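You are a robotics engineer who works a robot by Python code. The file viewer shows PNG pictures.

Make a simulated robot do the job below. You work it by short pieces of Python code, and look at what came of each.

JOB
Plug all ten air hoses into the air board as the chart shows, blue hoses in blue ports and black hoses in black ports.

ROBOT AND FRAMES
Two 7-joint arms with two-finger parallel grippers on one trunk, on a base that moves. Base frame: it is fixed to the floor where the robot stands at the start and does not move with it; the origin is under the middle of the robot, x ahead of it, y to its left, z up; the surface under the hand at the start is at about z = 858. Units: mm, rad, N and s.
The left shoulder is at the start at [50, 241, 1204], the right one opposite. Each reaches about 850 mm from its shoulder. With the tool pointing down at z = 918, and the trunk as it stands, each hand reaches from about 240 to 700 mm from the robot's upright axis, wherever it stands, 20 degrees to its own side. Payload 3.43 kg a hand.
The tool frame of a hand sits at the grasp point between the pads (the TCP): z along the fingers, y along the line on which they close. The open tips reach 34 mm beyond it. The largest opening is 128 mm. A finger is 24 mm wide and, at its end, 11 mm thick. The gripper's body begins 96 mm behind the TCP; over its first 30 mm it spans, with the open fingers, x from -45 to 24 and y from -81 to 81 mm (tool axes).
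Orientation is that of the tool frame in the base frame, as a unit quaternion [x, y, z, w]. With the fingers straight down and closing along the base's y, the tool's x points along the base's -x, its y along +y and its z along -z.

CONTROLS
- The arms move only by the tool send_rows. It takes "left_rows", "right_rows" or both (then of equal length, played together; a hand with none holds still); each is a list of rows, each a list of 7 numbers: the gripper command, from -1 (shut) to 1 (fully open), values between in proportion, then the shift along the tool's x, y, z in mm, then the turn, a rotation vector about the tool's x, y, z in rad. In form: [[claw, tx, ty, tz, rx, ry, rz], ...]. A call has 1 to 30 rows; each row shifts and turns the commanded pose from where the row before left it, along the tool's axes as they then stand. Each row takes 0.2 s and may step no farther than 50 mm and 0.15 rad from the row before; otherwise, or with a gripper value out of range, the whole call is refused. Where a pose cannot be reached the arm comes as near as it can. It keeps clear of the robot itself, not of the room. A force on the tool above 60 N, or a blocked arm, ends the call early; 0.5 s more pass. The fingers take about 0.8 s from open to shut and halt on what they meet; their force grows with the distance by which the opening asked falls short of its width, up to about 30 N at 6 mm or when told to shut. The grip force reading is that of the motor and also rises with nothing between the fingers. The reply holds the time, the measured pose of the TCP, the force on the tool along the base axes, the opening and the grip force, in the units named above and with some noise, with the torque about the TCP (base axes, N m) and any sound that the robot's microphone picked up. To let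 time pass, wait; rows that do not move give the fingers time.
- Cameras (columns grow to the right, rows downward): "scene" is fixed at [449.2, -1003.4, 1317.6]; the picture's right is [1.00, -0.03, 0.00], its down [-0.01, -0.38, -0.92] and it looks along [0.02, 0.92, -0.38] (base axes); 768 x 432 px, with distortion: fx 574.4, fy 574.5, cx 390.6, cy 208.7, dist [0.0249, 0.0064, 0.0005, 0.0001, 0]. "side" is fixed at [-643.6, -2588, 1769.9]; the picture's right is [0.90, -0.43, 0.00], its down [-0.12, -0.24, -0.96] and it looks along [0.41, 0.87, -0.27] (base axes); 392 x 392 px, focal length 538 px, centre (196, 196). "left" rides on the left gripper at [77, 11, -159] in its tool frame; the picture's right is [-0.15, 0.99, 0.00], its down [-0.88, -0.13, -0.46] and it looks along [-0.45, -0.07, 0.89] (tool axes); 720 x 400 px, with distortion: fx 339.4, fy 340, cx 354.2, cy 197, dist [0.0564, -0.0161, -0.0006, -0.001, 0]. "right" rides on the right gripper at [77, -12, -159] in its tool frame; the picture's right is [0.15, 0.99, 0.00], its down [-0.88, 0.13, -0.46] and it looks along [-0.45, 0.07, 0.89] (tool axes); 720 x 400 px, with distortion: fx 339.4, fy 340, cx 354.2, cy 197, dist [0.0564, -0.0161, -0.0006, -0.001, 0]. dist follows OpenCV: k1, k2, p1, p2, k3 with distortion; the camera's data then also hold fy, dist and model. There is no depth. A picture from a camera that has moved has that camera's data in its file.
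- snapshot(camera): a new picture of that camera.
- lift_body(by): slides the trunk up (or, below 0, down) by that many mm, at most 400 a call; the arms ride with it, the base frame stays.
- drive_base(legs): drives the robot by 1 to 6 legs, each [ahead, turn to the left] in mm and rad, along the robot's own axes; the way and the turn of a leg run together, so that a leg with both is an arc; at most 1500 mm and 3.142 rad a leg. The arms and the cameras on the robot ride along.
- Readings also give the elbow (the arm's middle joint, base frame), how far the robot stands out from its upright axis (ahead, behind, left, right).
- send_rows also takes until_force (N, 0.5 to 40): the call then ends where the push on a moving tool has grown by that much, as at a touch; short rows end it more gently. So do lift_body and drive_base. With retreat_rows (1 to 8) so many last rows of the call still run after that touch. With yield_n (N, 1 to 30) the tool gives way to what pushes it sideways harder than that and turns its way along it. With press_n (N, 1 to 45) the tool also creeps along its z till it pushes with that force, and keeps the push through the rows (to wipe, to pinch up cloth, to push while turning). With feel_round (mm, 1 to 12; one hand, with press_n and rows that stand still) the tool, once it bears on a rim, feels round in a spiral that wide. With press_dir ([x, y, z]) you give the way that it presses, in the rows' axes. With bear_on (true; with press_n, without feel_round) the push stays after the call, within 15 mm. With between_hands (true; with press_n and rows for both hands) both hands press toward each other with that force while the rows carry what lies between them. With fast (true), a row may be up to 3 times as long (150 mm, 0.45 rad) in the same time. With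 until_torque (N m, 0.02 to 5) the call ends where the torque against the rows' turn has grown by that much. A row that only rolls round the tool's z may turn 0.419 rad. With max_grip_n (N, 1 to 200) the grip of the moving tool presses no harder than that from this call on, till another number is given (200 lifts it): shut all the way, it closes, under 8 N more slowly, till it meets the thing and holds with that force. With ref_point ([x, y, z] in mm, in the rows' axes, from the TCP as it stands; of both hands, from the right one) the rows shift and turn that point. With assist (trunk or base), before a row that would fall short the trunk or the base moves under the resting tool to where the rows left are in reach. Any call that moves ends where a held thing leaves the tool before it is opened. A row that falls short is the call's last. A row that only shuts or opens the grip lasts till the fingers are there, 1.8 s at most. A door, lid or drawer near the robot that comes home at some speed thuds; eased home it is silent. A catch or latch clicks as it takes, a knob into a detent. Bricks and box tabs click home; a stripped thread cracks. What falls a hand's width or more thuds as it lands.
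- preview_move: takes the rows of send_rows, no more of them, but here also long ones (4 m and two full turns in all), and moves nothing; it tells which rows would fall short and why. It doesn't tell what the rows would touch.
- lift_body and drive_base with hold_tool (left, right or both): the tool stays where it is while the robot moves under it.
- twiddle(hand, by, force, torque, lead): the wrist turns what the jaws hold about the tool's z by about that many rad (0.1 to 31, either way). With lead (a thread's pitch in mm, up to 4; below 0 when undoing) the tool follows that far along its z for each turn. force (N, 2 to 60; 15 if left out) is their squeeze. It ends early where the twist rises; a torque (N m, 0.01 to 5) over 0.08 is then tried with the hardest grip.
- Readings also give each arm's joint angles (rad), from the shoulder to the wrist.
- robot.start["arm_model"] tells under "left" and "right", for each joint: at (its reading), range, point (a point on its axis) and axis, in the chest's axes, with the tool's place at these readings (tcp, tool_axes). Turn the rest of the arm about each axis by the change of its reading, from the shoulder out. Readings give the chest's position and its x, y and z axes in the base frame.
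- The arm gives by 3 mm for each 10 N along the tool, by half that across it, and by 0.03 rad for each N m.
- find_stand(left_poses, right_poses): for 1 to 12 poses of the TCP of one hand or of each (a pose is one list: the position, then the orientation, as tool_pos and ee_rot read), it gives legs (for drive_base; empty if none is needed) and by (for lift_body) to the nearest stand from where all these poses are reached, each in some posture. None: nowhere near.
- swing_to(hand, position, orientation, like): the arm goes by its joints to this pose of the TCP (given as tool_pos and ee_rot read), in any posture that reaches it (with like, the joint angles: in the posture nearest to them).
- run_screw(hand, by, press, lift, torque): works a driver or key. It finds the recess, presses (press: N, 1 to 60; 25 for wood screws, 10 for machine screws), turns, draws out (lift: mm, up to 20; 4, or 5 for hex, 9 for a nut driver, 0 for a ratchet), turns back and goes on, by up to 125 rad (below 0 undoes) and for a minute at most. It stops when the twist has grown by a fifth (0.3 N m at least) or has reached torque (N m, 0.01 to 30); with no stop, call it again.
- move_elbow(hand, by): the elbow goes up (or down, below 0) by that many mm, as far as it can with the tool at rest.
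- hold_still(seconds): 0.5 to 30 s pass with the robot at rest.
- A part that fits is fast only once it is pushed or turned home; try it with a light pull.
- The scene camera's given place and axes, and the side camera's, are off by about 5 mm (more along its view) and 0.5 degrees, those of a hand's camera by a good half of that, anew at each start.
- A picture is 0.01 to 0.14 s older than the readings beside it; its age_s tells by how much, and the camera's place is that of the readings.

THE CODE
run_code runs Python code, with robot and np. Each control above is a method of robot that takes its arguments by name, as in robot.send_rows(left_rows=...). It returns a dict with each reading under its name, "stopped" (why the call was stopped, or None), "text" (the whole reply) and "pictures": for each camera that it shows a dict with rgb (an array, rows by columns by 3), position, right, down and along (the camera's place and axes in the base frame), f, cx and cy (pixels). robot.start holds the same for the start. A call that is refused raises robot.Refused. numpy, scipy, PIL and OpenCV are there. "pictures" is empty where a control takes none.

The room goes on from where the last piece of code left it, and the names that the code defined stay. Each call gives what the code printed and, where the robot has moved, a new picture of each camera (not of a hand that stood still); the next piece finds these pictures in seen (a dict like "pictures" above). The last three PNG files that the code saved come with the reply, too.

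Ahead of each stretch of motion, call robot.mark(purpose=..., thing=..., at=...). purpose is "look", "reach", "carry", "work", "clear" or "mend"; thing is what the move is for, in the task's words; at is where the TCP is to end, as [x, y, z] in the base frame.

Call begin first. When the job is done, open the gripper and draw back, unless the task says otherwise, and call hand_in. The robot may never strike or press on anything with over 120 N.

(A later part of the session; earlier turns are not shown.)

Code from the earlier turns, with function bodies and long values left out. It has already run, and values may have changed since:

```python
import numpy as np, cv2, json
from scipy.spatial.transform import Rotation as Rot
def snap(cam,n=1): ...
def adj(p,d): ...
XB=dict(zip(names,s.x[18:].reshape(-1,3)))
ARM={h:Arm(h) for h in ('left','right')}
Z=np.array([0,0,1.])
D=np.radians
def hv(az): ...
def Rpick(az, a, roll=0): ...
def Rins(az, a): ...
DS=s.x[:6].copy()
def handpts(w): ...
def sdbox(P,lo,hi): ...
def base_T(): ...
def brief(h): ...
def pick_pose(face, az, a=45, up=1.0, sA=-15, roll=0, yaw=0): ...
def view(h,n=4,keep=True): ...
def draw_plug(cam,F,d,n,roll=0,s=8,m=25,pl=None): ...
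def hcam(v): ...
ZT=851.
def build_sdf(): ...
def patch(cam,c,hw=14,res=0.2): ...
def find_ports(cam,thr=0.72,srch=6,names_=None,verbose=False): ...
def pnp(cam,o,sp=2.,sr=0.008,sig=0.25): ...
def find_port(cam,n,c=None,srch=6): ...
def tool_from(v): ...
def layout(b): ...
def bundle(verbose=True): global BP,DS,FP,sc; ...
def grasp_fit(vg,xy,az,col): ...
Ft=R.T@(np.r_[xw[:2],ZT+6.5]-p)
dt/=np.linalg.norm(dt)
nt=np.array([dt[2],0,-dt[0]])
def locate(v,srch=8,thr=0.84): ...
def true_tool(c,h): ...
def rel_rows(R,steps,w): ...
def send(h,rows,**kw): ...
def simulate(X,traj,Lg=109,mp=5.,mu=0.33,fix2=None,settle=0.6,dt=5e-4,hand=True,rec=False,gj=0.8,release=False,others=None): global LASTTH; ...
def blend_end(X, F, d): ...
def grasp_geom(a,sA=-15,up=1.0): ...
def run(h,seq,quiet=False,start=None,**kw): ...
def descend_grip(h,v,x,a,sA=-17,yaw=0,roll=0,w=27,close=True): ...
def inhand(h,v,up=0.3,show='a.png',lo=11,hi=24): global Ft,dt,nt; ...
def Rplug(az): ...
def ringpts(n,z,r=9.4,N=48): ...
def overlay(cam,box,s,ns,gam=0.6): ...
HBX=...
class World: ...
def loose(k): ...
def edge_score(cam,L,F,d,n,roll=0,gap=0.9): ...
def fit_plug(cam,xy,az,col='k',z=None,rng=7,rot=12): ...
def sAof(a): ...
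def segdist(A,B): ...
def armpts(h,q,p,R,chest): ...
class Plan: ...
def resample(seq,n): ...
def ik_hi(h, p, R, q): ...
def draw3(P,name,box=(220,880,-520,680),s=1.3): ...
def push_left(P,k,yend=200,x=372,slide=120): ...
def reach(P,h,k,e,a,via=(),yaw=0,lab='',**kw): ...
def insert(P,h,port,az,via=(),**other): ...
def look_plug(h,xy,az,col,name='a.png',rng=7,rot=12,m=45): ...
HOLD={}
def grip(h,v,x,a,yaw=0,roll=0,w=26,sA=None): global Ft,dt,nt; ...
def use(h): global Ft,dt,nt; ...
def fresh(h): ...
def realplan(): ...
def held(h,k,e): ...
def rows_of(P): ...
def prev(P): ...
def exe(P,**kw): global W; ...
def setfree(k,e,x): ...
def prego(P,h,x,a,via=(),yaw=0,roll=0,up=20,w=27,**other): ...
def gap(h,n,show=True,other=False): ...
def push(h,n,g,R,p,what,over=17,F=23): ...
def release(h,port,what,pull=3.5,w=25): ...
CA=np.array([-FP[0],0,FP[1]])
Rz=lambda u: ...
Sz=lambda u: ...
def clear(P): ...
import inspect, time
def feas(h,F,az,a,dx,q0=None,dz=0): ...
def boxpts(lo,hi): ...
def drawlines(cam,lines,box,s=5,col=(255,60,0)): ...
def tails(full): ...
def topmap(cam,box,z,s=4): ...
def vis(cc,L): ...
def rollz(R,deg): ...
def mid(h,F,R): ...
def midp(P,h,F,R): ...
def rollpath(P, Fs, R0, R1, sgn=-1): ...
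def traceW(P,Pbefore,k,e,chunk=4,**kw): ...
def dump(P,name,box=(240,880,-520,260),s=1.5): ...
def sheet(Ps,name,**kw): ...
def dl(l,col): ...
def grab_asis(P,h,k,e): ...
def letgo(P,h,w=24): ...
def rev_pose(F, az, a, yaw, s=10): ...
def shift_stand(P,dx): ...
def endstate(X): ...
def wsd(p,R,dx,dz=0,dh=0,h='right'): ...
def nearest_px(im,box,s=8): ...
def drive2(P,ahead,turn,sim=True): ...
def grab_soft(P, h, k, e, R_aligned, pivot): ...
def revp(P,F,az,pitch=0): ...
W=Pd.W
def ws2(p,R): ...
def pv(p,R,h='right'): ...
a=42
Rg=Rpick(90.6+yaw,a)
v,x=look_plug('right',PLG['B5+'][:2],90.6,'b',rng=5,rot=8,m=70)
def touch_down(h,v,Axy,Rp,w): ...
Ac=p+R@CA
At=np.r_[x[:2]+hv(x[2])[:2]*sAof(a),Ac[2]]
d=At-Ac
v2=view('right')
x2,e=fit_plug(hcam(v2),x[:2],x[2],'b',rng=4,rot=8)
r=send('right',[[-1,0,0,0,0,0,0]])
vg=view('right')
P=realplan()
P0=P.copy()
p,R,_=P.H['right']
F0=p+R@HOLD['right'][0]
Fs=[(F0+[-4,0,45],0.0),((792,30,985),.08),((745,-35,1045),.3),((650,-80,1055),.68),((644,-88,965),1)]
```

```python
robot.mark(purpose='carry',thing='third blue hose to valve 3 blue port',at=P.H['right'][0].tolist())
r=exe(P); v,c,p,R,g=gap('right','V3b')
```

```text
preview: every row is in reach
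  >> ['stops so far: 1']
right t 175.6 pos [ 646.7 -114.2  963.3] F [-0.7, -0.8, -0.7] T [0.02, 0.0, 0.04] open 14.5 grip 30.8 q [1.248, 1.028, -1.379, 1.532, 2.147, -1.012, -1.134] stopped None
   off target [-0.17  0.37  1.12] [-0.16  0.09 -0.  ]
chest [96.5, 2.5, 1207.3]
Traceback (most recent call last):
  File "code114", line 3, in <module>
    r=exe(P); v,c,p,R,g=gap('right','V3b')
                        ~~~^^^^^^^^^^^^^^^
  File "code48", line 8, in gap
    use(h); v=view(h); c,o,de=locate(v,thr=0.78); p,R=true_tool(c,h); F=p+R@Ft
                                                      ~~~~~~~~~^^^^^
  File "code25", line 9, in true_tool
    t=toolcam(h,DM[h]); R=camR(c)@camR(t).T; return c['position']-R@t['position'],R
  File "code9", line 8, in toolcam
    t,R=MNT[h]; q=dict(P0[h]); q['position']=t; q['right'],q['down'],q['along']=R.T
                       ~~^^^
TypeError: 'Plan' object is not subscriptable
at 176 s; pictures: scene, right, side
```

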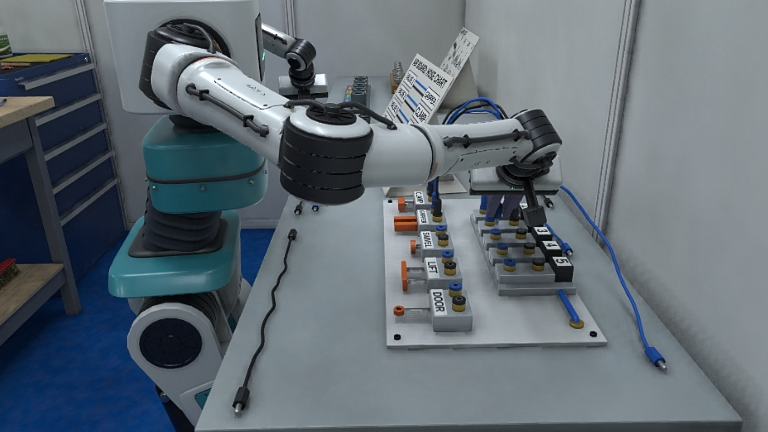

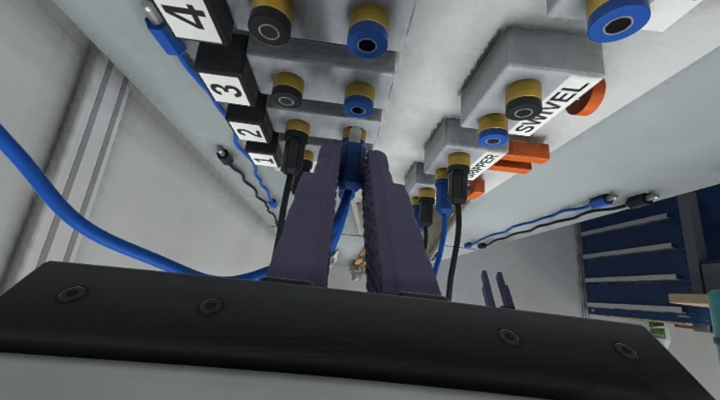

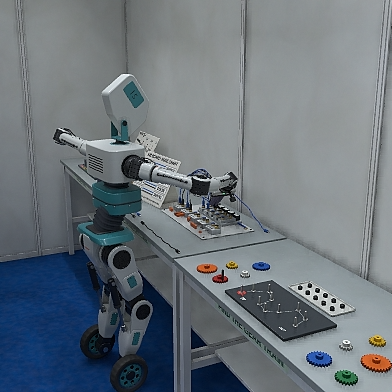

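```python
import types, builtins, dis
P0=robot.start['pictures']
used=set()
def walk(co):
    for ins in dis.get_instructions(co):
        if ins.opname=='LOAD_GLOBAL': used.add(ins.argval)
    for k in co.co_consts:
        if isinstance(k,types.CodeType): walk(k)
for k_,o_ in list(globals().items()):
    if inspect.isfunction(o_) and o_.__code__.co_filename.startswith('code'): walk(o_.__code__)
    elif inspect.isclass(o_) and k_ in('Plan','World','Arm'):
        for m_ in vars(o_).values():
            if inspect.isfunction(m_): walk(m_.__code__)
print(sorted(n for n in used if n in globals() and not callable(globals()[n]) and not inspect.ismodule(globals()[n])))
v,c,p,R,g=gap('right','V3b')
```

```text
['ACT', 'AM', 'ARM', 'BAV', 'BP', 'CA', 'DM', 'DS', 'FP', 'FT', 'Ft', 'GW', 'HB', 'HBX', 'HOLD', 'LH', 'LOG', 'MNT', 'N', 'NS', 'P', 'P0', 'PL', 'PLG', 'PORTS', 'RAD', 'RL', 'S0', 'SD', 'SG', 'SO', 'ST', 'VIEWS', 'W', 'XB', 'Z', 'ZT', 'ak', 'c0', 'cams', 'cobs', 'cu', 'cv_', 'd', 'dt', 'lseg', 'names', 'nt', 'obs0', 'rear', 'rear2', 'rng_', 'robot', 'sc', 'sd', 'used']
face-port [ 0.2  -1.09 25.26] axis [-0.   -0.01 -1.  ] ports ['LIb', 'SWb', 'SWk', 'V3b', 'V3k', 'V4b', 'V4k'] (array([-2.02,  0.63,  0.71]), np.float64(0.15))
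at 176 s; pictures: a.png
```

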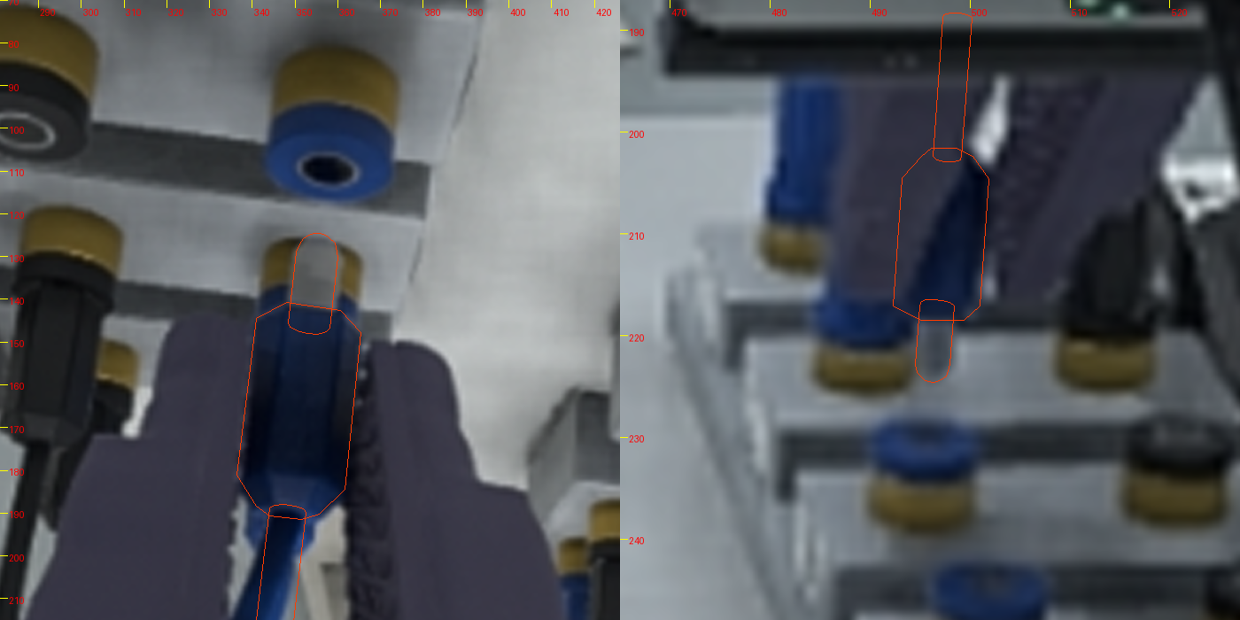

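```python
ok=push('right','V3b',g,R,p,'third blue hose into valve 3 blue port')
v,c,p,R,g=gap('right','V3b')
if ok: release('right','V3b','third blue hose at valve 3',pull=4,w=24)
```

```text
>> ['heard: snap', 'stops so far: 1', "stopped in row 12 (right hand): the force on the tool changed by as much as was asked; the commanded pose now lies on the row's line, as far along as the tool got"]
right t 179.5 pos [ 648.  -115.1  937.3] F [-1.4, -1.4, 4.3] T [0.14, -0.03, 0.0] open 14.5 grip 30.0 q [1.208, 1.018, -1.405, 1.504, 2.176, -0.965, -1.208] stopped stopped in row 12 (right hand): the force on the tool changed by as much as was asked; the commanded pose now lies on the row's line, as far along as the tool got
face-port [ 0.13  0.25 -0.47] axis [ 0.    0.01 -1.  ] ports ['LIb', 'SWb', 'SWk', 'V3k', 'V4b', 'V4k'] (array([0.57, 0.89, 0.68]), np.float64(0.09))
  >> ['stops so far: 1']
right t 180.0 pos [ 645.5 -113.7  937.4] F [0.3, -0.2, -7.2] T [-0.18, -0.02, 0.0] open 14.5 grip 29.5 q [1.225, 1.014, -1.415, 1.518, 2.145, -0.969, -1.169] stopped None
   pull -7.2 rose 1.0
  >> ['stops so far: 1']
right t 181.7 pos [ 645.7 -113.5  937.9] F [0.0, 0.0, 0.6] T [-0.04, -0.02, -0.02] open 24.5 grip 0.0 q [1.227, 1.011, -1.414, 1.513, 2.143, -0.974, -1.168] stopped None
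at 182 s; pictures: scene, right, side, a.png
```

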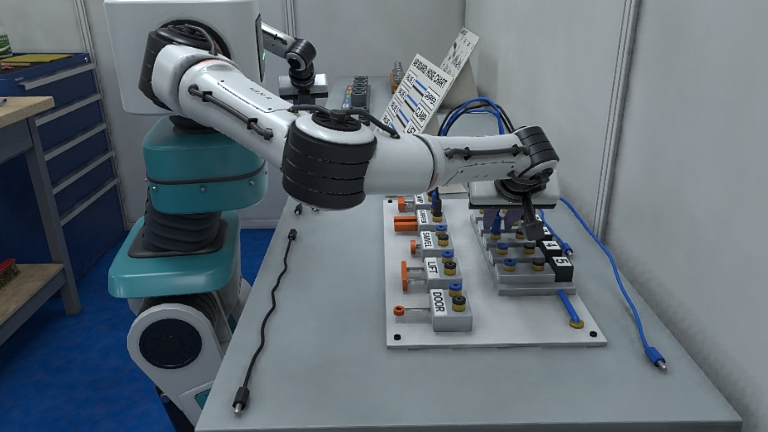

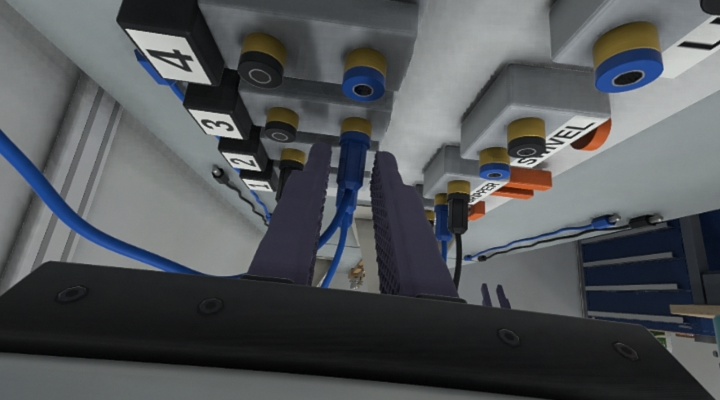

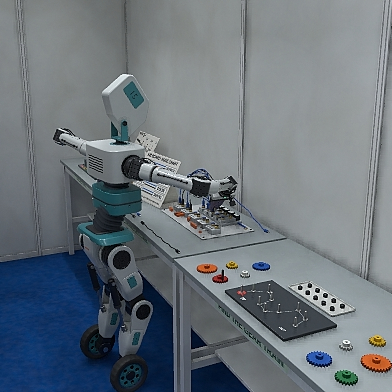

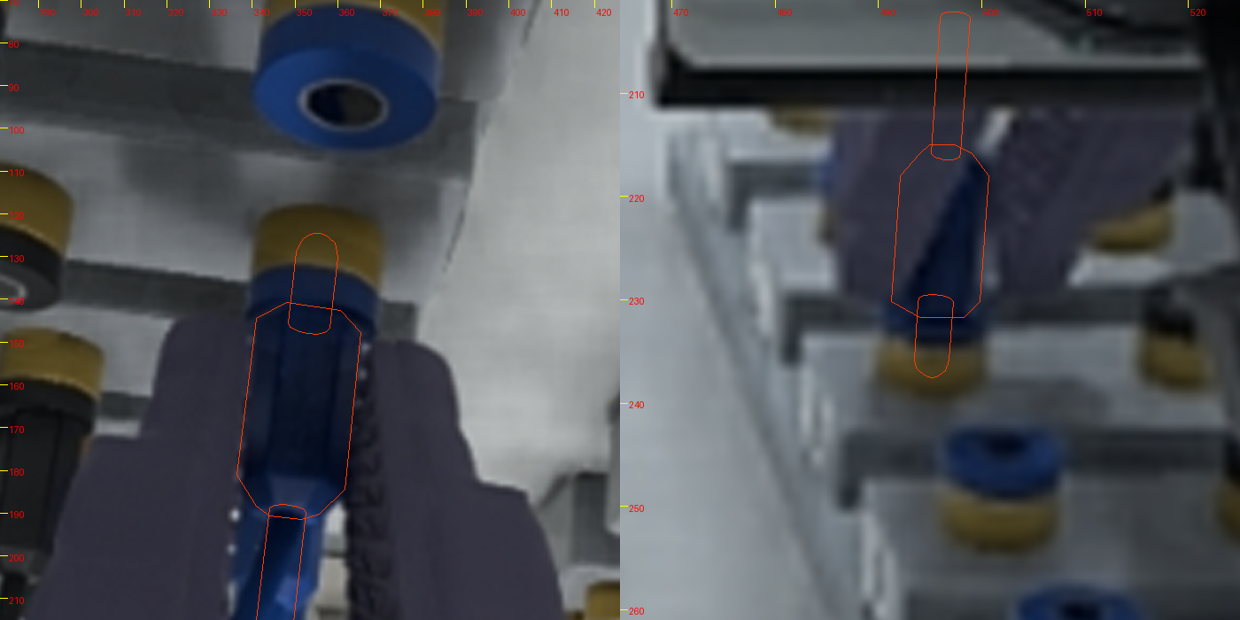

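```python
s1=adj(snap('scene',5),DS); F1,az1=realplan().plug_of('B5',1); print(F1,az1)
x,e=fit_plug(s1,[797,-410],272,'b',rng=12,rot=16); print(x,e); draw_plug(s1,np.r_[x[:2],ZT+6.5],hv(x[2]),Z,m=25).save('a.png')
drawlines(s1,[W.X['B5']],(470,160,720,400),s=4).save('b.png')
for a_ in (38,42):
    for yw in (5,10,15,20):
        p,R=pick_pose(x[:2],x[2],a_,up=0,sA=sAof(a_),yaw=yw); Hh=handpts(26)@R.T+p; print(a_,yw,round(ws2(p,R)),round(clear(Hh)['wall'].min()))
```

```text
[ 802.14 -406.98  859.09] 269.9503056139389
[ 799.21 -404.4   271.28] 0.732482949552843
38 5 612 21
38 10 599 26
38 15 586 32
38 20 574 38
42 5 613 22
42 10 599 28
42 15 585 34
42 20 571 41
at 182 s; pictures: a.png, b.png
```

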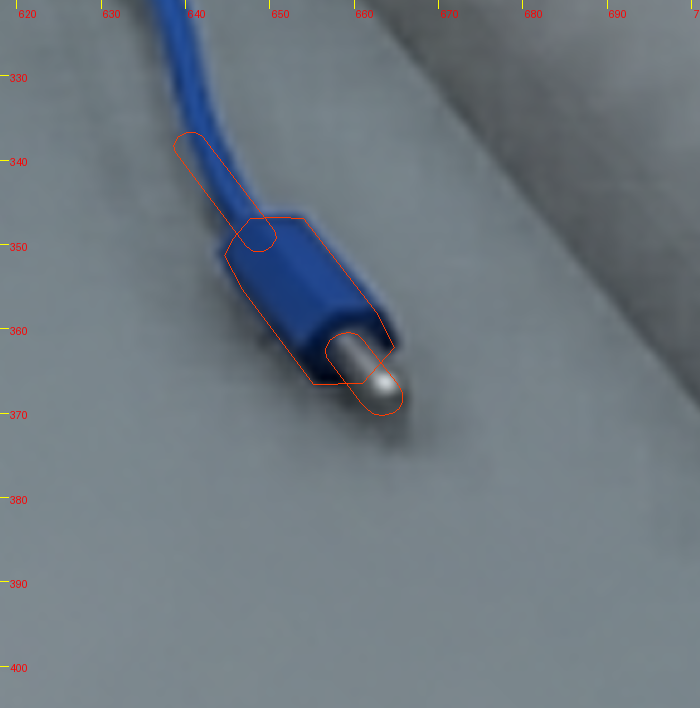

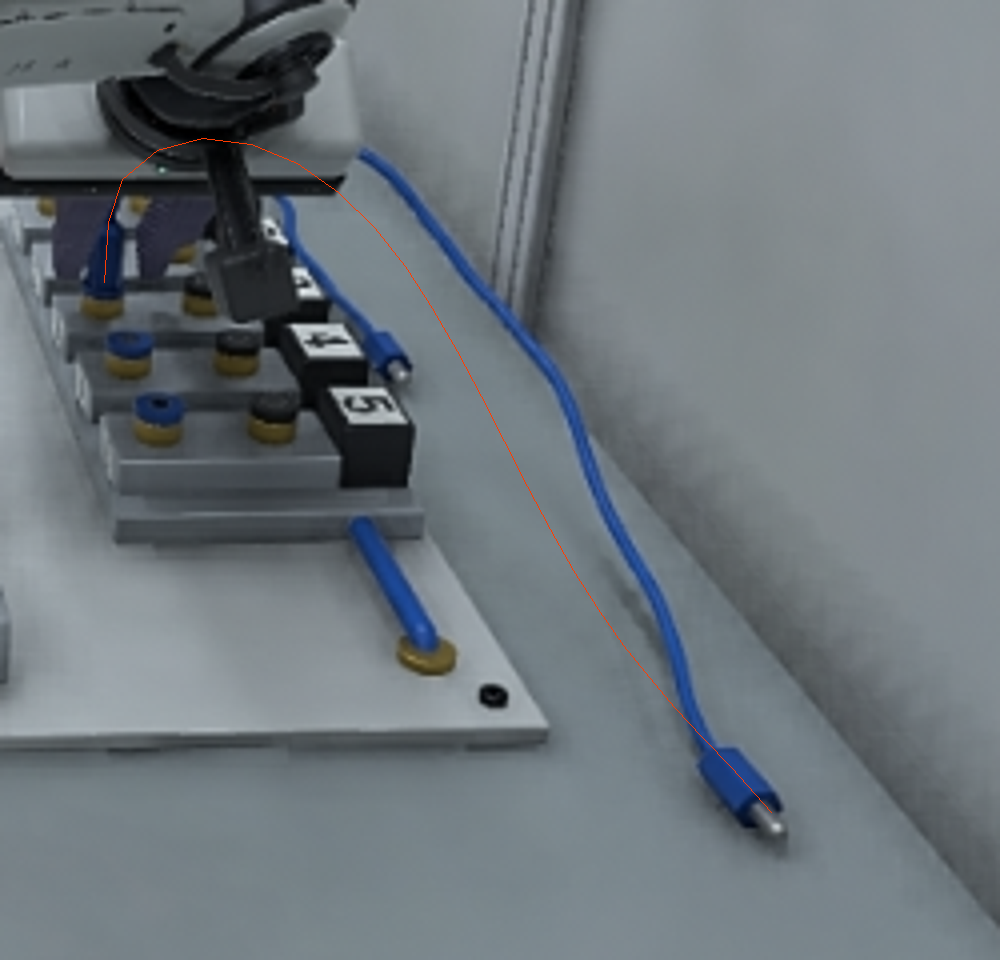

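```python
setfree('B5',1,x)
P=realplan()
pp=prego(P,'right',x,40,yaw=13,via=[P.back('right',70,25),((690,-280,1045),Rpick(285,0),26)],up=24)
robot.mark(purpose='reach',thing='third blue hose, free plug',at=pp.tolist())
r=exe(P); v,x=look_plug('right',x[:2],x[2],'b')
```

```text
[pre] 17 rows right: err 0.000 marg 0.47 q [ 1.51  0.47 -2.01  0.72  1.19 -1.38 -1.27] arms 372 {}
   B5: moved 15 hand 0 tens 0 free- (array([ 802., -417.,  859.]), -91, 4)
preview: every row is in reach
  >> ['stops so far: 1']
right t 185.7 pos [ 796.8 -370.5  909.7] F [0.3, 0.2, -0.2] T [0.0, -0.01, -0.04] open 26.7 grip 0.0 q [1.468, 0.483, -1.836, 0.7, 1.066, -1.438, -1.311] stopped None
   off target [1.07 2.24 1.76] [ 0.48  0.37 -0.13]
chest [97.3, 0.9, 1202.7]
plug [ 798.43 -403.66  273.56] score 0.64
at 186 s; pictures: scene, right, side, a.png
```

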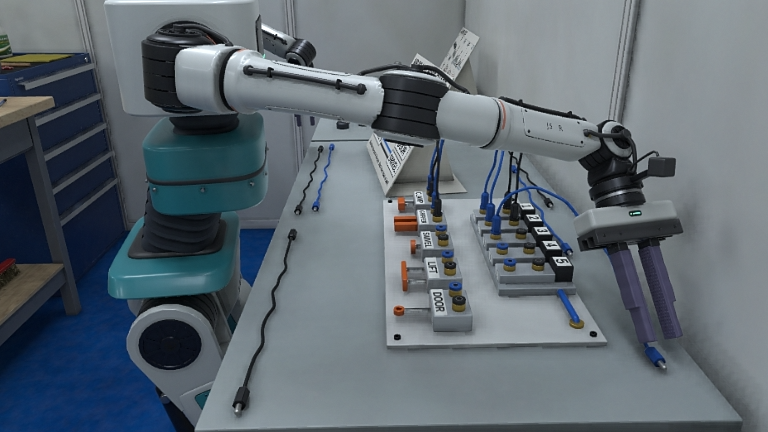

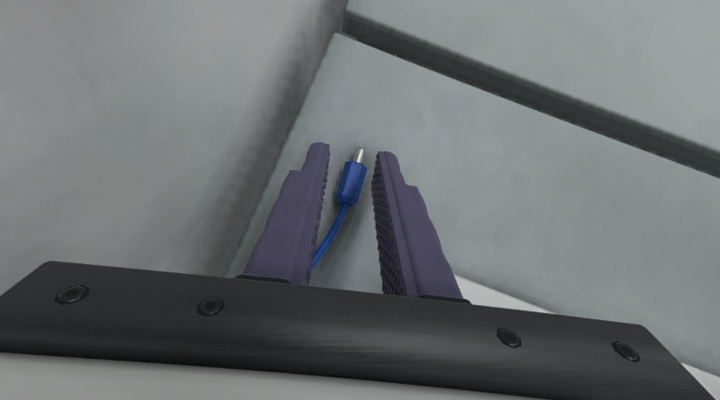

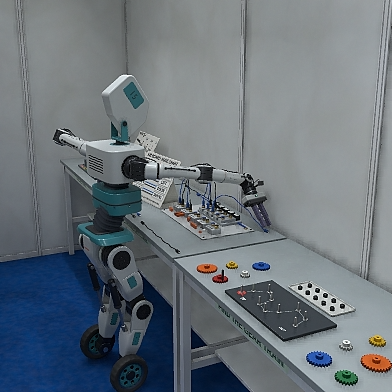

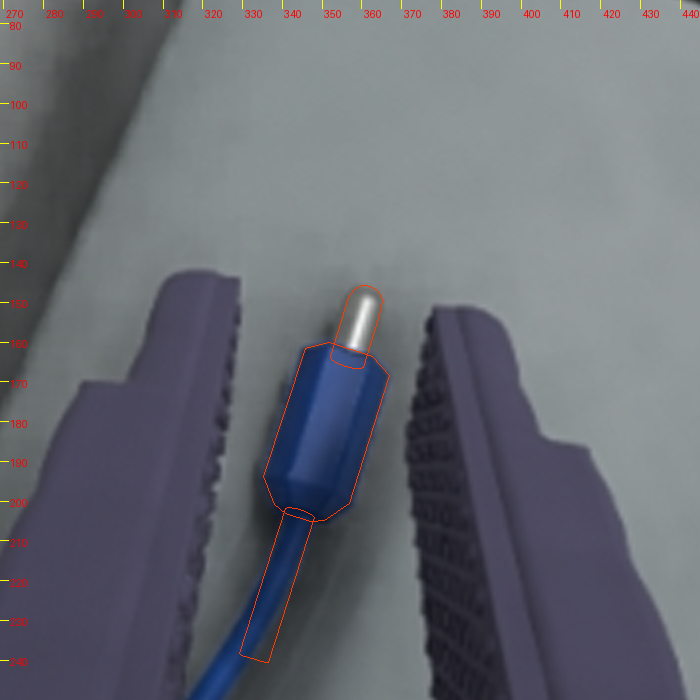

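```python
setfree('B5',1,x)
vg=grip('right',v,x,40,yaw=10.5,sA=sAof(40)+0.8); held('right','B5',1)
```

```text
>> ['stops so far: 1', "stopped in row 10 (right hand): the force on the tool changed by as much as was asked; the commanded pose now lies on the row's line, as far along as the tool got"]
right t 188.1 pos [ 793.2 -370.5  883.1] F [0.1, 0.2, -0.3] T [0.01, -0.01, 0.0] open 26.7 grip 0.0 q [1.438, 0.466, -1.888, 0.681, 1.093, -1.384, -1.274] stopped stopped in row 10 (right hand): the force on the tool changed by as much as was asked; the commanded pose now lies on the row's line, as far along as the tool got
corner [ 797.75 -382.65  849.65]
  >> ['stops so far: 1']
right t 188.9 pos [ 793.1 -370.6  883.3] F [-1.1, -0.2, 0.8] T [-0.03, -0.01, 0.01] open 14.5 grip 30.1 q [1.438, 0.466, -1.888, 0.681, 1.091, -1.384, -1.272] stopped None
sA -21.5 Ft [ 8.75  0.   42.21] dt [0.77 0.   0.64]
at 189 s; pictures: scene, right, side, b.png
```

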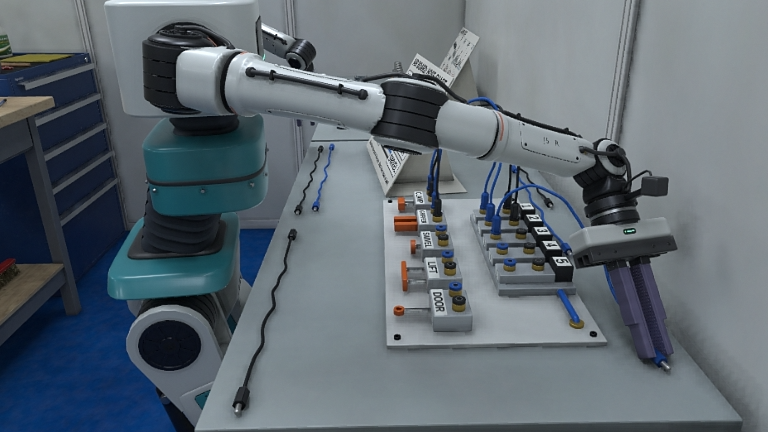

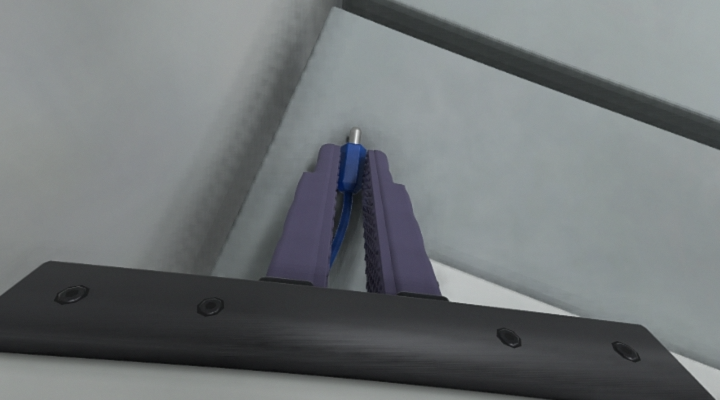

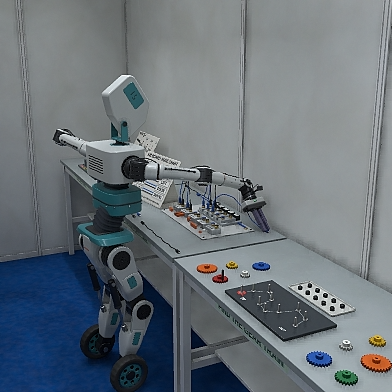

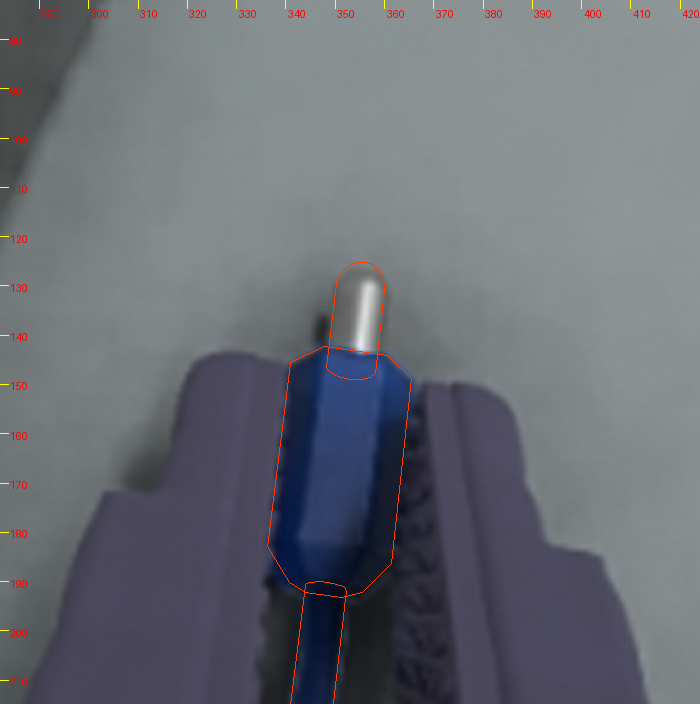

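```python
outs=[]
for azi in (232,250):
    P=realplan(); F1,az1=P.plug_of('B5',1); azh=284
    P.go('to LIb',blend=40,right=[P.tilt('right',F1+Z*40+[-8,10,0],azh,5),P.tilt('right',(720,-370,975),278,45),P.up('right',(600,-265,985),(azi+270)/2),P.up('right',(556,-182,945),azi),P.up('right',XB['LIb']+Z*24,azi)])
    Pk=P.copy(); Pk.go('in',right=[Pk.up('right',XB['LIb'],azi)],rep=False,settle=.4); Pk.seat('right','LIb'); Pk.go('b',right=[Pk.back('right',55,15)],settle=1.5); outs+=[Pk]; globals()[f'P_{azi}']=P
sheet(outs,'a.png')
```

```text
[to LIb] 19 rows right: err 0.000 marg 0.18 q [ 1.47  1.68 -1.85  2.33  1.44 -0.42 -0.16] arms 372 {}
   B5: moved 368 hand 0 tens 0 twist -116
[b] 5 rows right: err 0.000 marg 0.13 q [ 1.41  1.87 -1.71  2.38  1.75 -0.5  -0.46] arms 372 {}
   B5: moved 22 hand 0 tens 0 twist -130
[to LIb] 18 rows right: err 0.000 marg 0.42 q [ 1.67  1.59 -1.99  2.09  2.14 -0.63 -0.99] arms 372 {}
   B5: moved 371 hand 0 tens 0 twist -127
[b] 5 rows right: err 0.000 marg 0.42 q [ 1.7   1.74 -1.91  2.09  2.19 -0.81 -1.06] arms 372 {}
   B5: moved 14 hand 0 tens 0 twist -143
at 189 s; pictures: a.png
```

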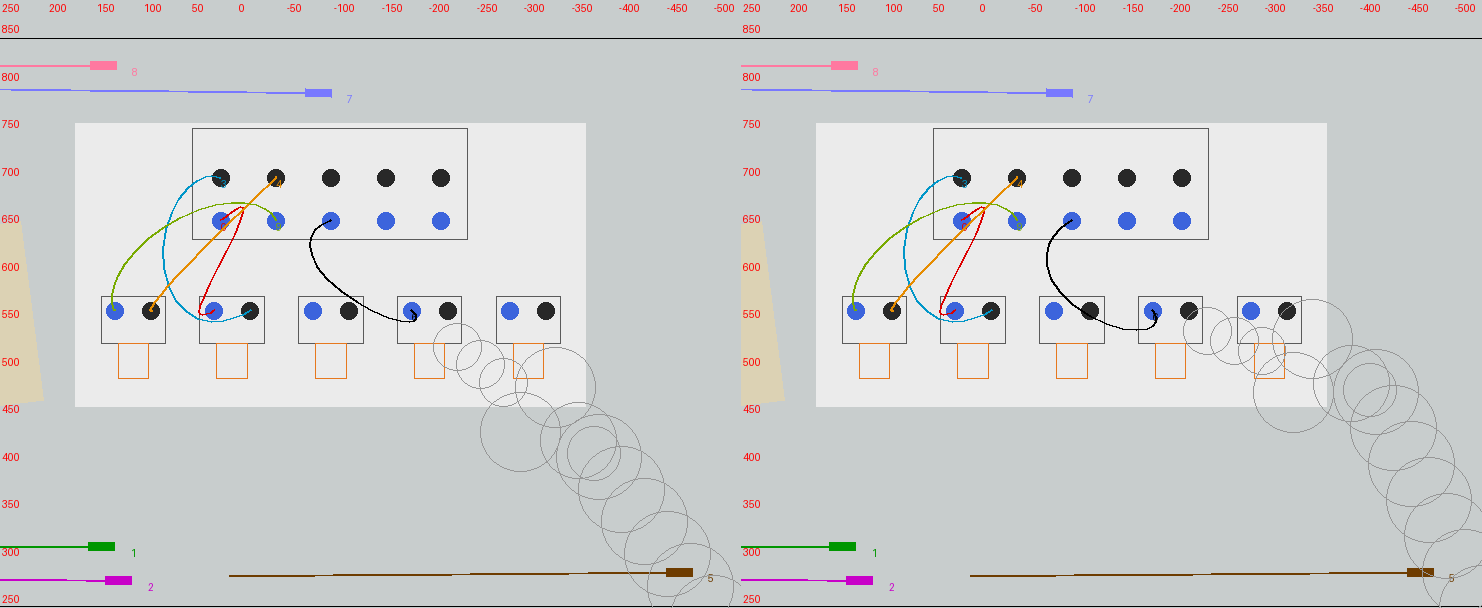

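```python
azi=242; P=realplan(); F1,az1=P.plug_of('B5',1); azh=284
P.go('to LIb',blend=40,right=[P.tilt('right',F1+Z*40+[-8,10,0],azh,5),P.tilt('right',(720,-370,975),278,45),P.up('right',(600,-265,985),(azi+270)/2),P.up('right',(556,-182,945),azi),P.up('right',XB['LIb']+Z*24,azi)])
robot.mark(purpose='carry',thing='third blue hose to the lift blue port',at=P.H['right'][0].tolist())
r=exe(P); v,c,p,R,g=gap('right','LIb')
```

```text
[to LIb] 19 rows right: err 0.000 marg 0.31 q [ 1.65  1.65 -1.99  2.2   1.9  -0.53 -0.7 ] arms 372 {}
   B5: moved 370 hand 0 tens 0 twist -123
preview: every row is in reach
  >> ['stops so far: 1']
right t 193.2 pos [ 537.9 -197.   962.3] F [0.4, 0.2, -0.1] T [-0.02, 0.0, 0.01] open 14.4 grip 30.2 q [1.173, 1.653, -1.508, 2.203, 1.972, -0.517, -0.747] stopped None
   off target [-2.25 -0.15  2.26] [0.05 0.18 0.56]
chest [98.3, 1.4, 1198.9]
face-port [-2.09 -2.03 25.8 ] axis [-0.01 -0.   -1.  ] ports ['LIb', 'LIk', 'SWb', 'SWk', 'V4b', 'V4k', 'V5b', 'V5k'] (array([-1.21,  1.19,  1.04]), np.float64(0.17))
at 193 s; pictures: scene, right, side, a.png
```

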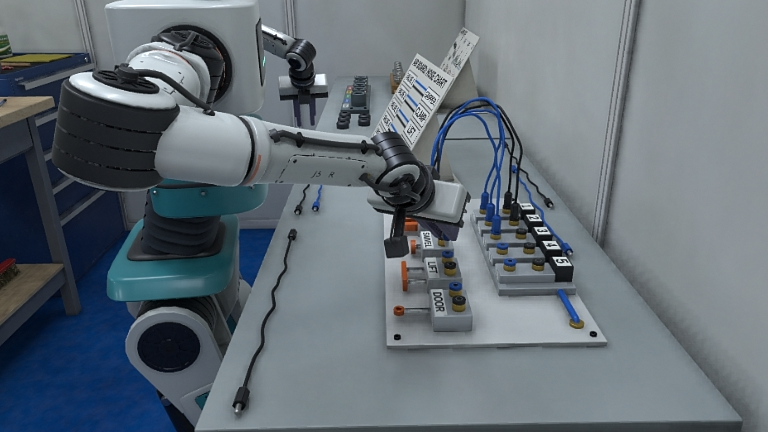

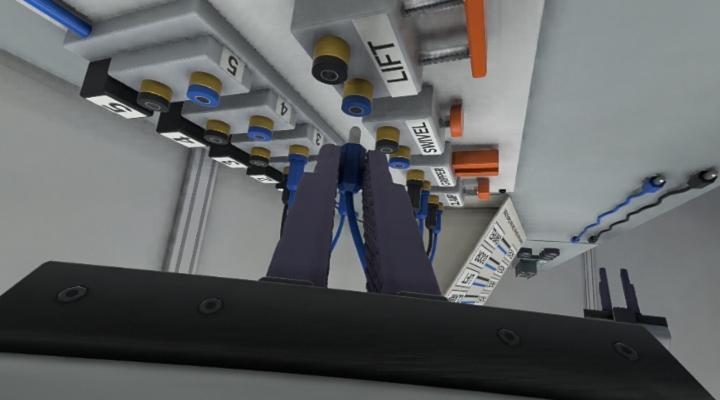

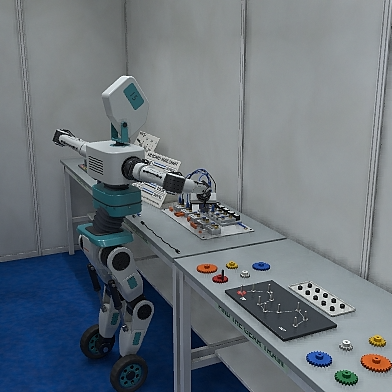

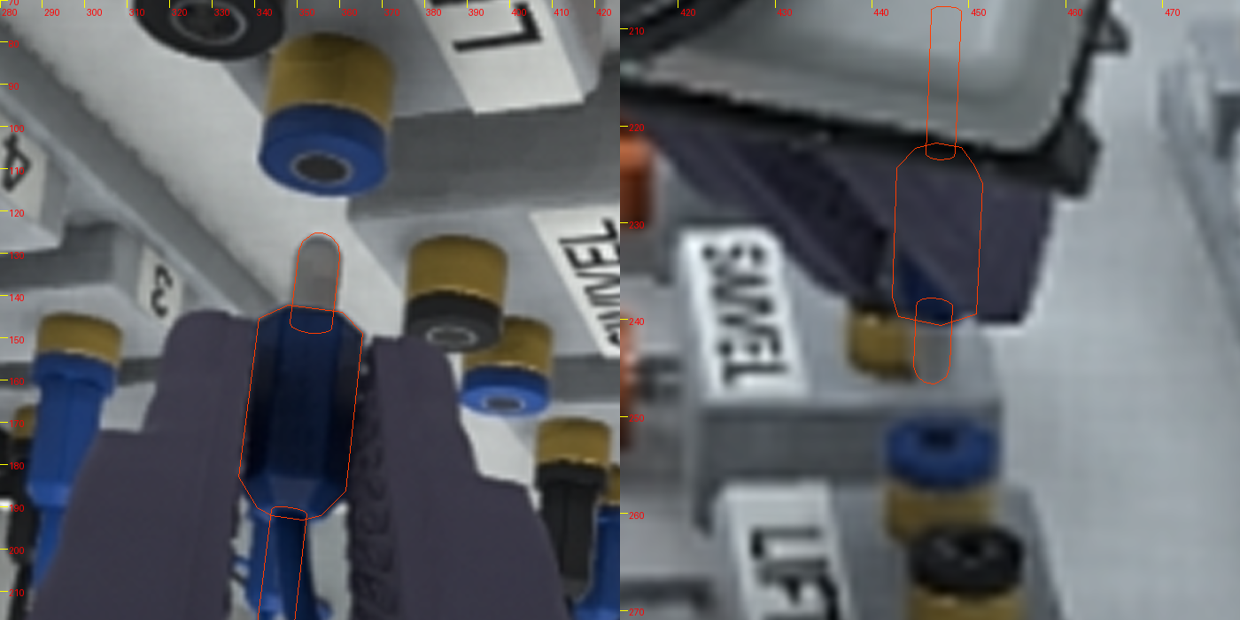

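```python
ok=push('right','LIb',g,R,p,'third blue hose into the lift blue port')
v,c,p,R,g=gap('right','LIb')
if ok: release('right','LIb','third blue hose at the lift',pull=4,w=24)
```

```text
>> ['heard: snap', 'stops so far: 1', "stopped in row 12 (right hand): the force on the tool changed by as much as was asked; the commanded pose now lies on the row's line, as far along as the tool got"]
right t 196.1 pos [ 539.6 -196.1  935.3] F [-2.7, 1.2, 2.4] T [0.15, -0.03, 0.07] open 14.4 grip 30.0 q [1.114, 1.616, -1.545, 2.169, 1.986, -0.429, -0.824] stopped stopped in row 12 (right hand): the force on the tool changed by as much as was asked; the commanded pose now lies on the row's line, as far along as the tool got
face-port [ 0.55  0.7  -0.41] axis [ 0.    0.01 -1.  ] ports ['DOb', 'V5b'] (array([-0.22, -0.07,  0.12]), np.float64(0.01))
  >> ['stops so far: 1']
right t 196.5 pos [ 540.8 -195.3  936.6] F [-1.1, 3.9, -7.5] T [-0.04, 0.07, -0.01] open 14.4 grip 29.7 q [1.119, 1.611, -1.531, 2.169, 1.95, -0.459, -0.771] stopped None
   pull -7.5 rose -0.6
  >> ['stops so far: 1']
right t 198.2 pos [ 541.  -195.3  936.8] F [-0.9, 0.5, 0.0] T [-0.02, 0.01, 0.05] open 24.5 grip 0.1 q [1.117, 1.607, -1.529, 2.168, 1.951, -0.461, -0.773] stopped None
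at 198 s; pictures: scene, right, side, a.png
```

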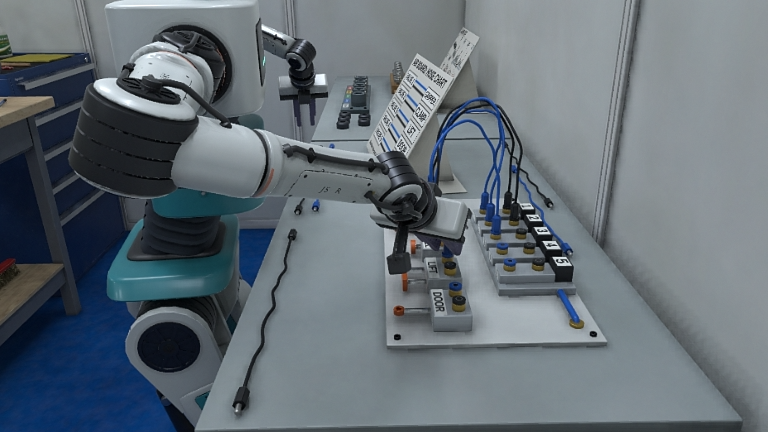

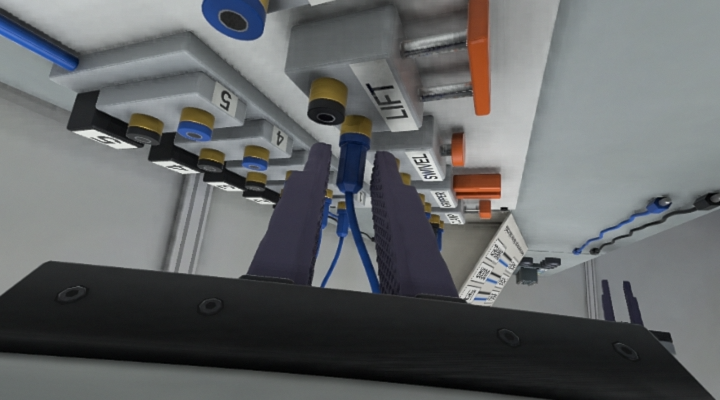

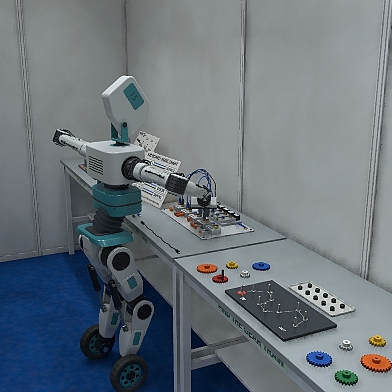

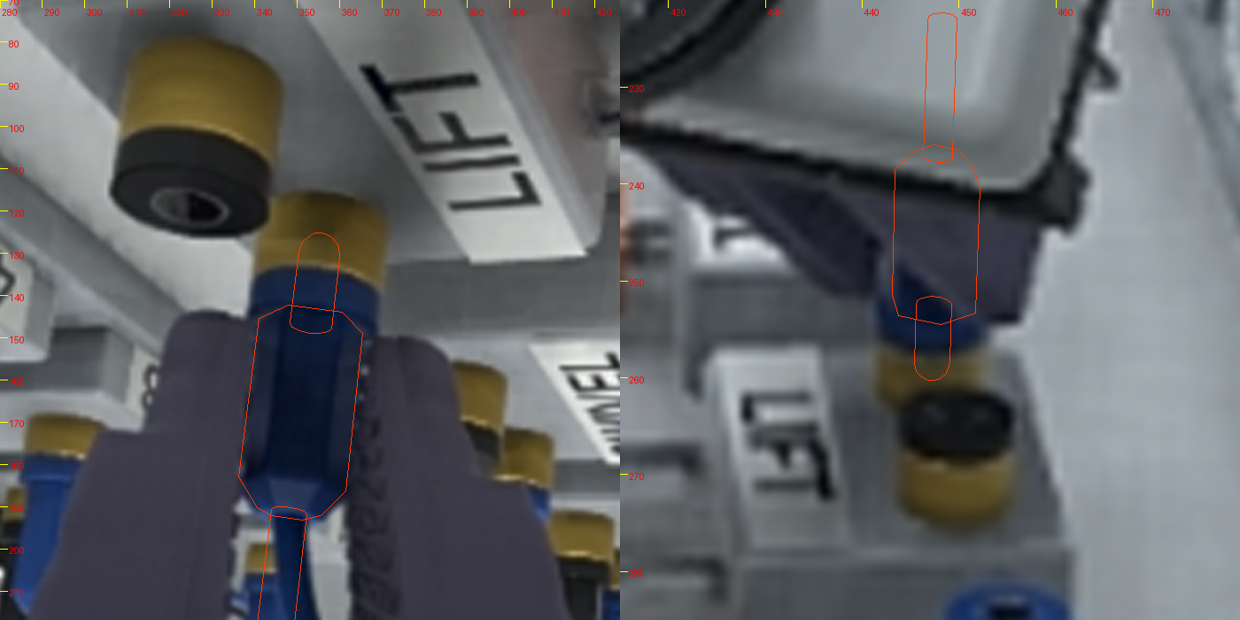

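```python
import textwrap
src=textwrap.dedent(inspect.getsource(World.step))
src=src.replace("dt=5e-4,rep=True):","dt=5e-4,rep=True,caps=None):")
src=src.replace("                for h,(p,R,w) in HP.items():\n","""                if caps is not None:
                    CP=caps[min(k,len(caps)-1)]*(1-u)+caps[min(k+1,len(caps)-1)]*u
                    for cp in CP:
                        ab=cp[3:6]-cp[:3]; tt=np.clip((Y-cp[:3])@ab/(ab@ab),0,1); e=Y-cp[:3]-tt[...,None]*ab; de=np.sqrt((e*e).sum(-1,keepdims=True))+1e-6
                        pen_=np.maximum(cp[6]+(cp[7]-cp[6])*tt[...,None]+2.5-de,0)
                        if pen_.any():
                            fq=e/de*np.minimum(pen_,8)*4e4; fc+=fq[:,:n_]; fc[:,1:]+=fq[:,n_:]/2; fc[:,:-1]+=fq[:,n_:]/2
                            if j%40==0:
                                for b,kk in enumerate(names): touch[kk]=max(touch[kk],np.linalg.norm(fq[b].sum(0))/g)
                for h,(p,R,w) in HP.items():
""")
src=src.replace("Th=np.array([s.Th.get(k,0.) for k in names])*both","Th=np.array([float(s.Th.get(k,0.)) for k in names])*both")
assert 'CP=caps' in src; STEP_SRC=src; exec(src); World.step=step
src=textwrap.dedent(inspect.getsource(Plan.go))
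src=src.replace("mins={}; dmin=1e9","mins={}; dmin=1e9; caps=[]")
src=src.replace("        dmin=min(dmin,","        caps.append(np.array([np.r_[AP[h][0][8],AP[h][0][15],46,38] for h in ARM]))\n        dmin=min(dmin,")
src=src.replace("settle=settle,rep=rep,**s.kw)","settle=settle,rep=rep,caps=[caps[0]]+caps,**s.kw)")
assert 'caps.append' in src and 'caps=[caps[0]]' in src; GO_SRC=src; exec(src); Plan.go=go
print(HBX)
Pr=realplan(); Pr.go('b',right=[Pr.back('right',55,15)],settle=1.0); AR={k:Pr.W.X[k] for k in ('B1','B2','K1','K2','B5')}
def dens(X): return np.vstack([np.linspace(X[i],X[i+1],4,endpoint=False) for i in range(len(X)-1)])
def archdist(p,R,q0=None):
    c,Rc=base_T(); q=np.array([1.4,.2,-1.7,.6,2.4,-.8,2.]) if q0 is None else q0
    for _ in range(3): q,e=ARM['right'].ik(Rc.T@(p-c),Rc.T@R,q,(0,0,0),pull=0,it=40,marg=.03)
    Ps=ARM['right'].fk(q,(0,0,0))[2]@Rc.T+c; out={}
    for k,X in AR.items():
        Y=dens(X); ab=Ps[5]-Ps[3]; t=np.clip((Y-Ps[3])@ab/(ab@ab),0,1); df=(np.linalg.norm(Y-Ps[3]-t[:,None]*ab,axis=1)-(46-8*t)).min()
        Q=(Y-p)@R; dh=min(sdbox(Q,(-30,-62,-160),(24,62,-96)).min(),(np.hypot(Q[:,0],Q[:,1])-42)[(Q[:,2]<-160)&(Q[:,2]>-270)].min(initial=99))
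        out[k]=(round(df),round(dh))
    return out,round(e,3),q[3].round(2)
for a_,yw,rl in ((36,-32,0),(40,-28,0),(44,-25,0),(48,-22,0),(52,-20,0),(40,-18,-10),(46,-16,-10),(52,-14,-10)):
    R=Rpick(90+yw,a_,rl); p=np.r_[810.8,143,ZT+.5+24*abs(np.sin(D(rl)))]-R@CA; cl=clear(handpts(24)[80:]@R.T+p)
    print(a_,yw,rl,'ws',round(ws2(p,R)),'valves',round(cl['valves'].min()),'wall',round(cl['wall'].min()),archdist(p,R))
```

```text
[((-12, -62, -172), (24, 62, -96)), ((-26, -62, -150), (24, 62, -96)), ((-45, -17, -150), (-20, 17, -110)), ((62, -30, -180), (100, 30, -150)), ((20, -12, -195), (80, 12, -172)), ((-38, -38, -275), (38, 38, -172))]
[b] 5 rows right: err 0.000 marg 0.30 q [ 1.39  1.8  -1.64  2.21  2.11 -0.66 -0.89] arms 372 {}
   B5: moved 63 hand 0 tens 0 twist -132
36 -32 0 ws 611 valves 33 wall 38 ({'B1': (0, 25), 'B2': (-15, 31), 'K1': (32, 17), 'K2': (-20, 21), 'B5': (-6, 97)}, np.float64(0.0), np.float64(0.13))
40 -28 0 ws 608 valves 26 wall 37 ({'B1': (10, 27), 'B2': (4, 32), 'K1': (41, 10), 'K2': (-11, 15), 'B5': (-27, 84)}, np.float64(0.0), np.float64(0.34))
44 -25 0 ws 606 valves 16 wall 33 ({'B1': (17, 30), 'B2': (17, 36), 'K1': (49, 2), 'K2': (-6, 12), 'B5': (-35, 74)}, np.float64(0.0), np.float64(0.39))
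48 -22 0 ws 607 valves 8 wall 28 ({'B1': (23, 37), 'B2': (30, 43), 'K1': (58, 4), 'K2': (1, 13), 'B5': (-40, 67)}, np.float64(0.0), np.float64(0.37))
52 -20 0 ws 608 valves 0 wall 25 ({'B1': (29, 44), 'B2': (42, 47), 'K1': (66, 9), 'K2': (7, 14), 'B5': (-41, 61)}, np.float64(0.0), np.float64(0.33))
40 -18 -10 ws 600 valves 21 wall 38 ({'B1': (10, 19), 'B2': (5, 23), 'K1': (37, 1), 'K2': (-11, 7), 'B5': (-23, 78)}, np.float64(0.0), np.float64(0.52))
46 -16 -10 ws 597 valves 9 wall 32 ({'B1': (18, 24), 'B2': (23, 31), 'K1': (48, -2), 'K2': (-5, 3), 'B5': (-27, 63)}, np.float64(0.0), np.float64(0.56))
52 -14 -10 ws 600 valves -3 wall 27 ({'B1': (29, 35), 'B2': (42, 42), 'K1': (62, 1), 'K2': (6, 6), 'B5': (-32, 53)}, np.float64(0.0), np.float64(0.52))
at 198 s; pictures: none, as the robot has not moved
```

```python
ak=43; yk=-21; rk=-5
def revR(): return Rpick(90+yk,ak,rk)
def toK5(P,up=24):
    Rk=revR(); pk=np.r_[810.8,138.2+7,ZT+.5+24*abs(np.sin(D(rk)))]-Rk@CA; p0,R0,_=P.back('right',55,15)
    Fs=[((570,-270,1010),.15),((690,-240,1030),.55),((765,-130,985),.92),((782,-20,945),1),((792,80,925),1)]
    P.go('to K5-',blend=45,right=[(p0,R0,24)]+[(np.array(F,float),R,26) for F,R in rollpath(P,Fs,R0,Rk,+1)]+[(pk+Z*up,Rk,29)]); return pk,Rk
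P=realplan(); Fk,azk=P.plug_of('K5',1); pk,Rk=toK5(P); Pto=P.copy(); P.go('down',right=[(pk,Rk,29)])
grab_soft(P,'right','K5',1,Rpick(90,ak,rk),Fk+[0,7,0]); Q5=P.copy()
def fetchK(P,Fk,Rk,tail):
    P.go('fetch',right=[midp(P,'right',Fk+[-12,-14,24],Rk),midp(P,'right',(790,40,886),Rpick(73,ak)),midp(P,'right',(792,-130,888),Rpick(77,ak))]+[midp(P,'right',F,Rpick(az,ak)) for F,az in tail])
fetchK(P,Fk,Rk,[((780,-320,895),62),((730,-420,895),42),((655,-455,858.5),25)])
for mu in (.33,.22): tr,Wt=traceW(P,Q5,'K5',0,chunk=2,mu=mu); print(mu,[tuple(int(v) for v in t) for t in tr])
letgo(P,'right'); Q6=P.copy()
p0,R0,_=P.H['right']; F0k,az0k=P.plug_of('K5',0); print(F0k,az0k)
reach(P,'right','K5',0,42,yaw=-14,via=[(p0+[0,0,45],R0,24),((760,-280,965),Rpick(62,42),24),((792,-120,935),Rpick(72,42),24)]); Q7=P.copy(); Rg7=P.H['right'][1]
Fs=[(F0k+[-3,0,45],0.0),((800,F0k[1]-5,985),.08),((765,-60,1040),.35),((705,-100,1035),.75),((695,-94,960),1)]
P.go('to V3k',blend=40,right=[midp(P,'right',F,R) for F,R in rollpath(P,Fs,Rg7,Rins(272,42))]+[P.up('right',XB['V3k']+Z*24,272)])
P.go('in',right=[P.up('right',XB['V3k'],272)],rep=False,settle=.4); P.seat('right','V3k'); Q8=P.copy(); print(P.plug_of('K5',1))
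sheet([Q5,Q6,Q7,Q8],'a.png')
```

```text
[to K5-] 31 rows right: err 0.000 marg 0.32 q [ 1.46  0.03 -1.92  0.54  2.34 -0.67  2.24] arms 372 {}
   K1: moved 4 hand 2 tens 0 twist 135
   K2: moved 8 hand 7 tens 0 twist 40
   B5: moved 69 hand 4 tens 0 twist -129
[down] 3 rows right: err 0.000 marg 0.39 q [ 1.41 -0.01 -1.92  0.44  2.39 -0.67  2.16] arms 371 {'r-fing-board': 25, 'r-body-valves': 17}
   K1: moved 6 hand 3 tens 0 twist 136
   K2: moved 11 hand 8 tens 0 twist 41
   B5: moved 11 hand 4 tens 0 twist -128
   B4: moved 0 hand 5 tens 1 free+ (array([787., 399., 858.]), 90, 2) free- (array([782., -89., 858.]), -91, 2)
   K1: moved 8 hand 1 tens 0 twist 134
   K2: moved 16 hand 0 tens 0 twist 40
   B5: moved 31 hand 0 tens 0 twist -131
   K5: moved 18 hand 0 tens 5 free+ (array([811., 623., 858.]), 89, 2)
   max x 829.1892577833147
[fetch] 19 rows right: err 0.000 marg 0.23 q [ 1.53  1.63 -1.98  1.58  2.1  -0.45  2.41] arms 372 {'r-body-valves': 23, 'r-body-wall': 27}
   K1: moved 6 hand 4 tens 0 twist 134
   K2: moved 4 hand 32 tens 0 twist 40
   B5: moved 169 hand 265 tens 0 twist -133
   K5: moved 648 hand 0 tens 7 free+ (array([833., -25., 858.]), 83, 2)
0.33 [(809, 600, 858, 828), (816, 525, 858, 822), (818, 444, 858, 819), (818, 361, 858, 818), (818, 276, 858, 819), (818, 190, 858, 824), (821, 102, 858, 824), (824, 26, 858, 824), (827, -16, 858, 827), (827, -23, 858, 827)]
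0.22 [(808, 599, 858, 831), (818, 524, 858, 824), (821, 443, 858, 821), (821, 360, 858, 821), (820, 275, 858, 822), (821, 189, 858, 827), (825, 101, 858, 828), (829, 23, 858, 829), (834, -20, 858, 834), (835, -27, 858, 835)]
[833.09 -24.8  858.13] 82.90039167033724
[reach K5+] 15 rows right: err 0.000 marg 0.26 q [ 1.42  0.35 -1.92  0.51  2.6  -0.9   1.86] arms 372 {'r-fing-wall': 13, 'r-body-valves': 24, 'r-body-wall': 9}
   K5: moved 14 hand 0 tens 0 free+ (array([832., -24., 858.]), 86, 2) free- (array([ 662., -467.,  858.]), -129, 2)
[to V3k] 30 rows right: err 0.000 marg 0.26 q [ 1.62  0.84 -1.93  1.21  2.61 -1.03 -1.49] arms 372 {'r-fing-wall': 15, 'r-body-wall': 10}
   K5: moved 235 hand 0 tens 8 free- (array([ 706., -423.,  857.]), -118, 0)
(array([ 705.84, -423.88,  859.27]), np.float64(236.71221828960884))
at 198 s; pictures: a.png
```

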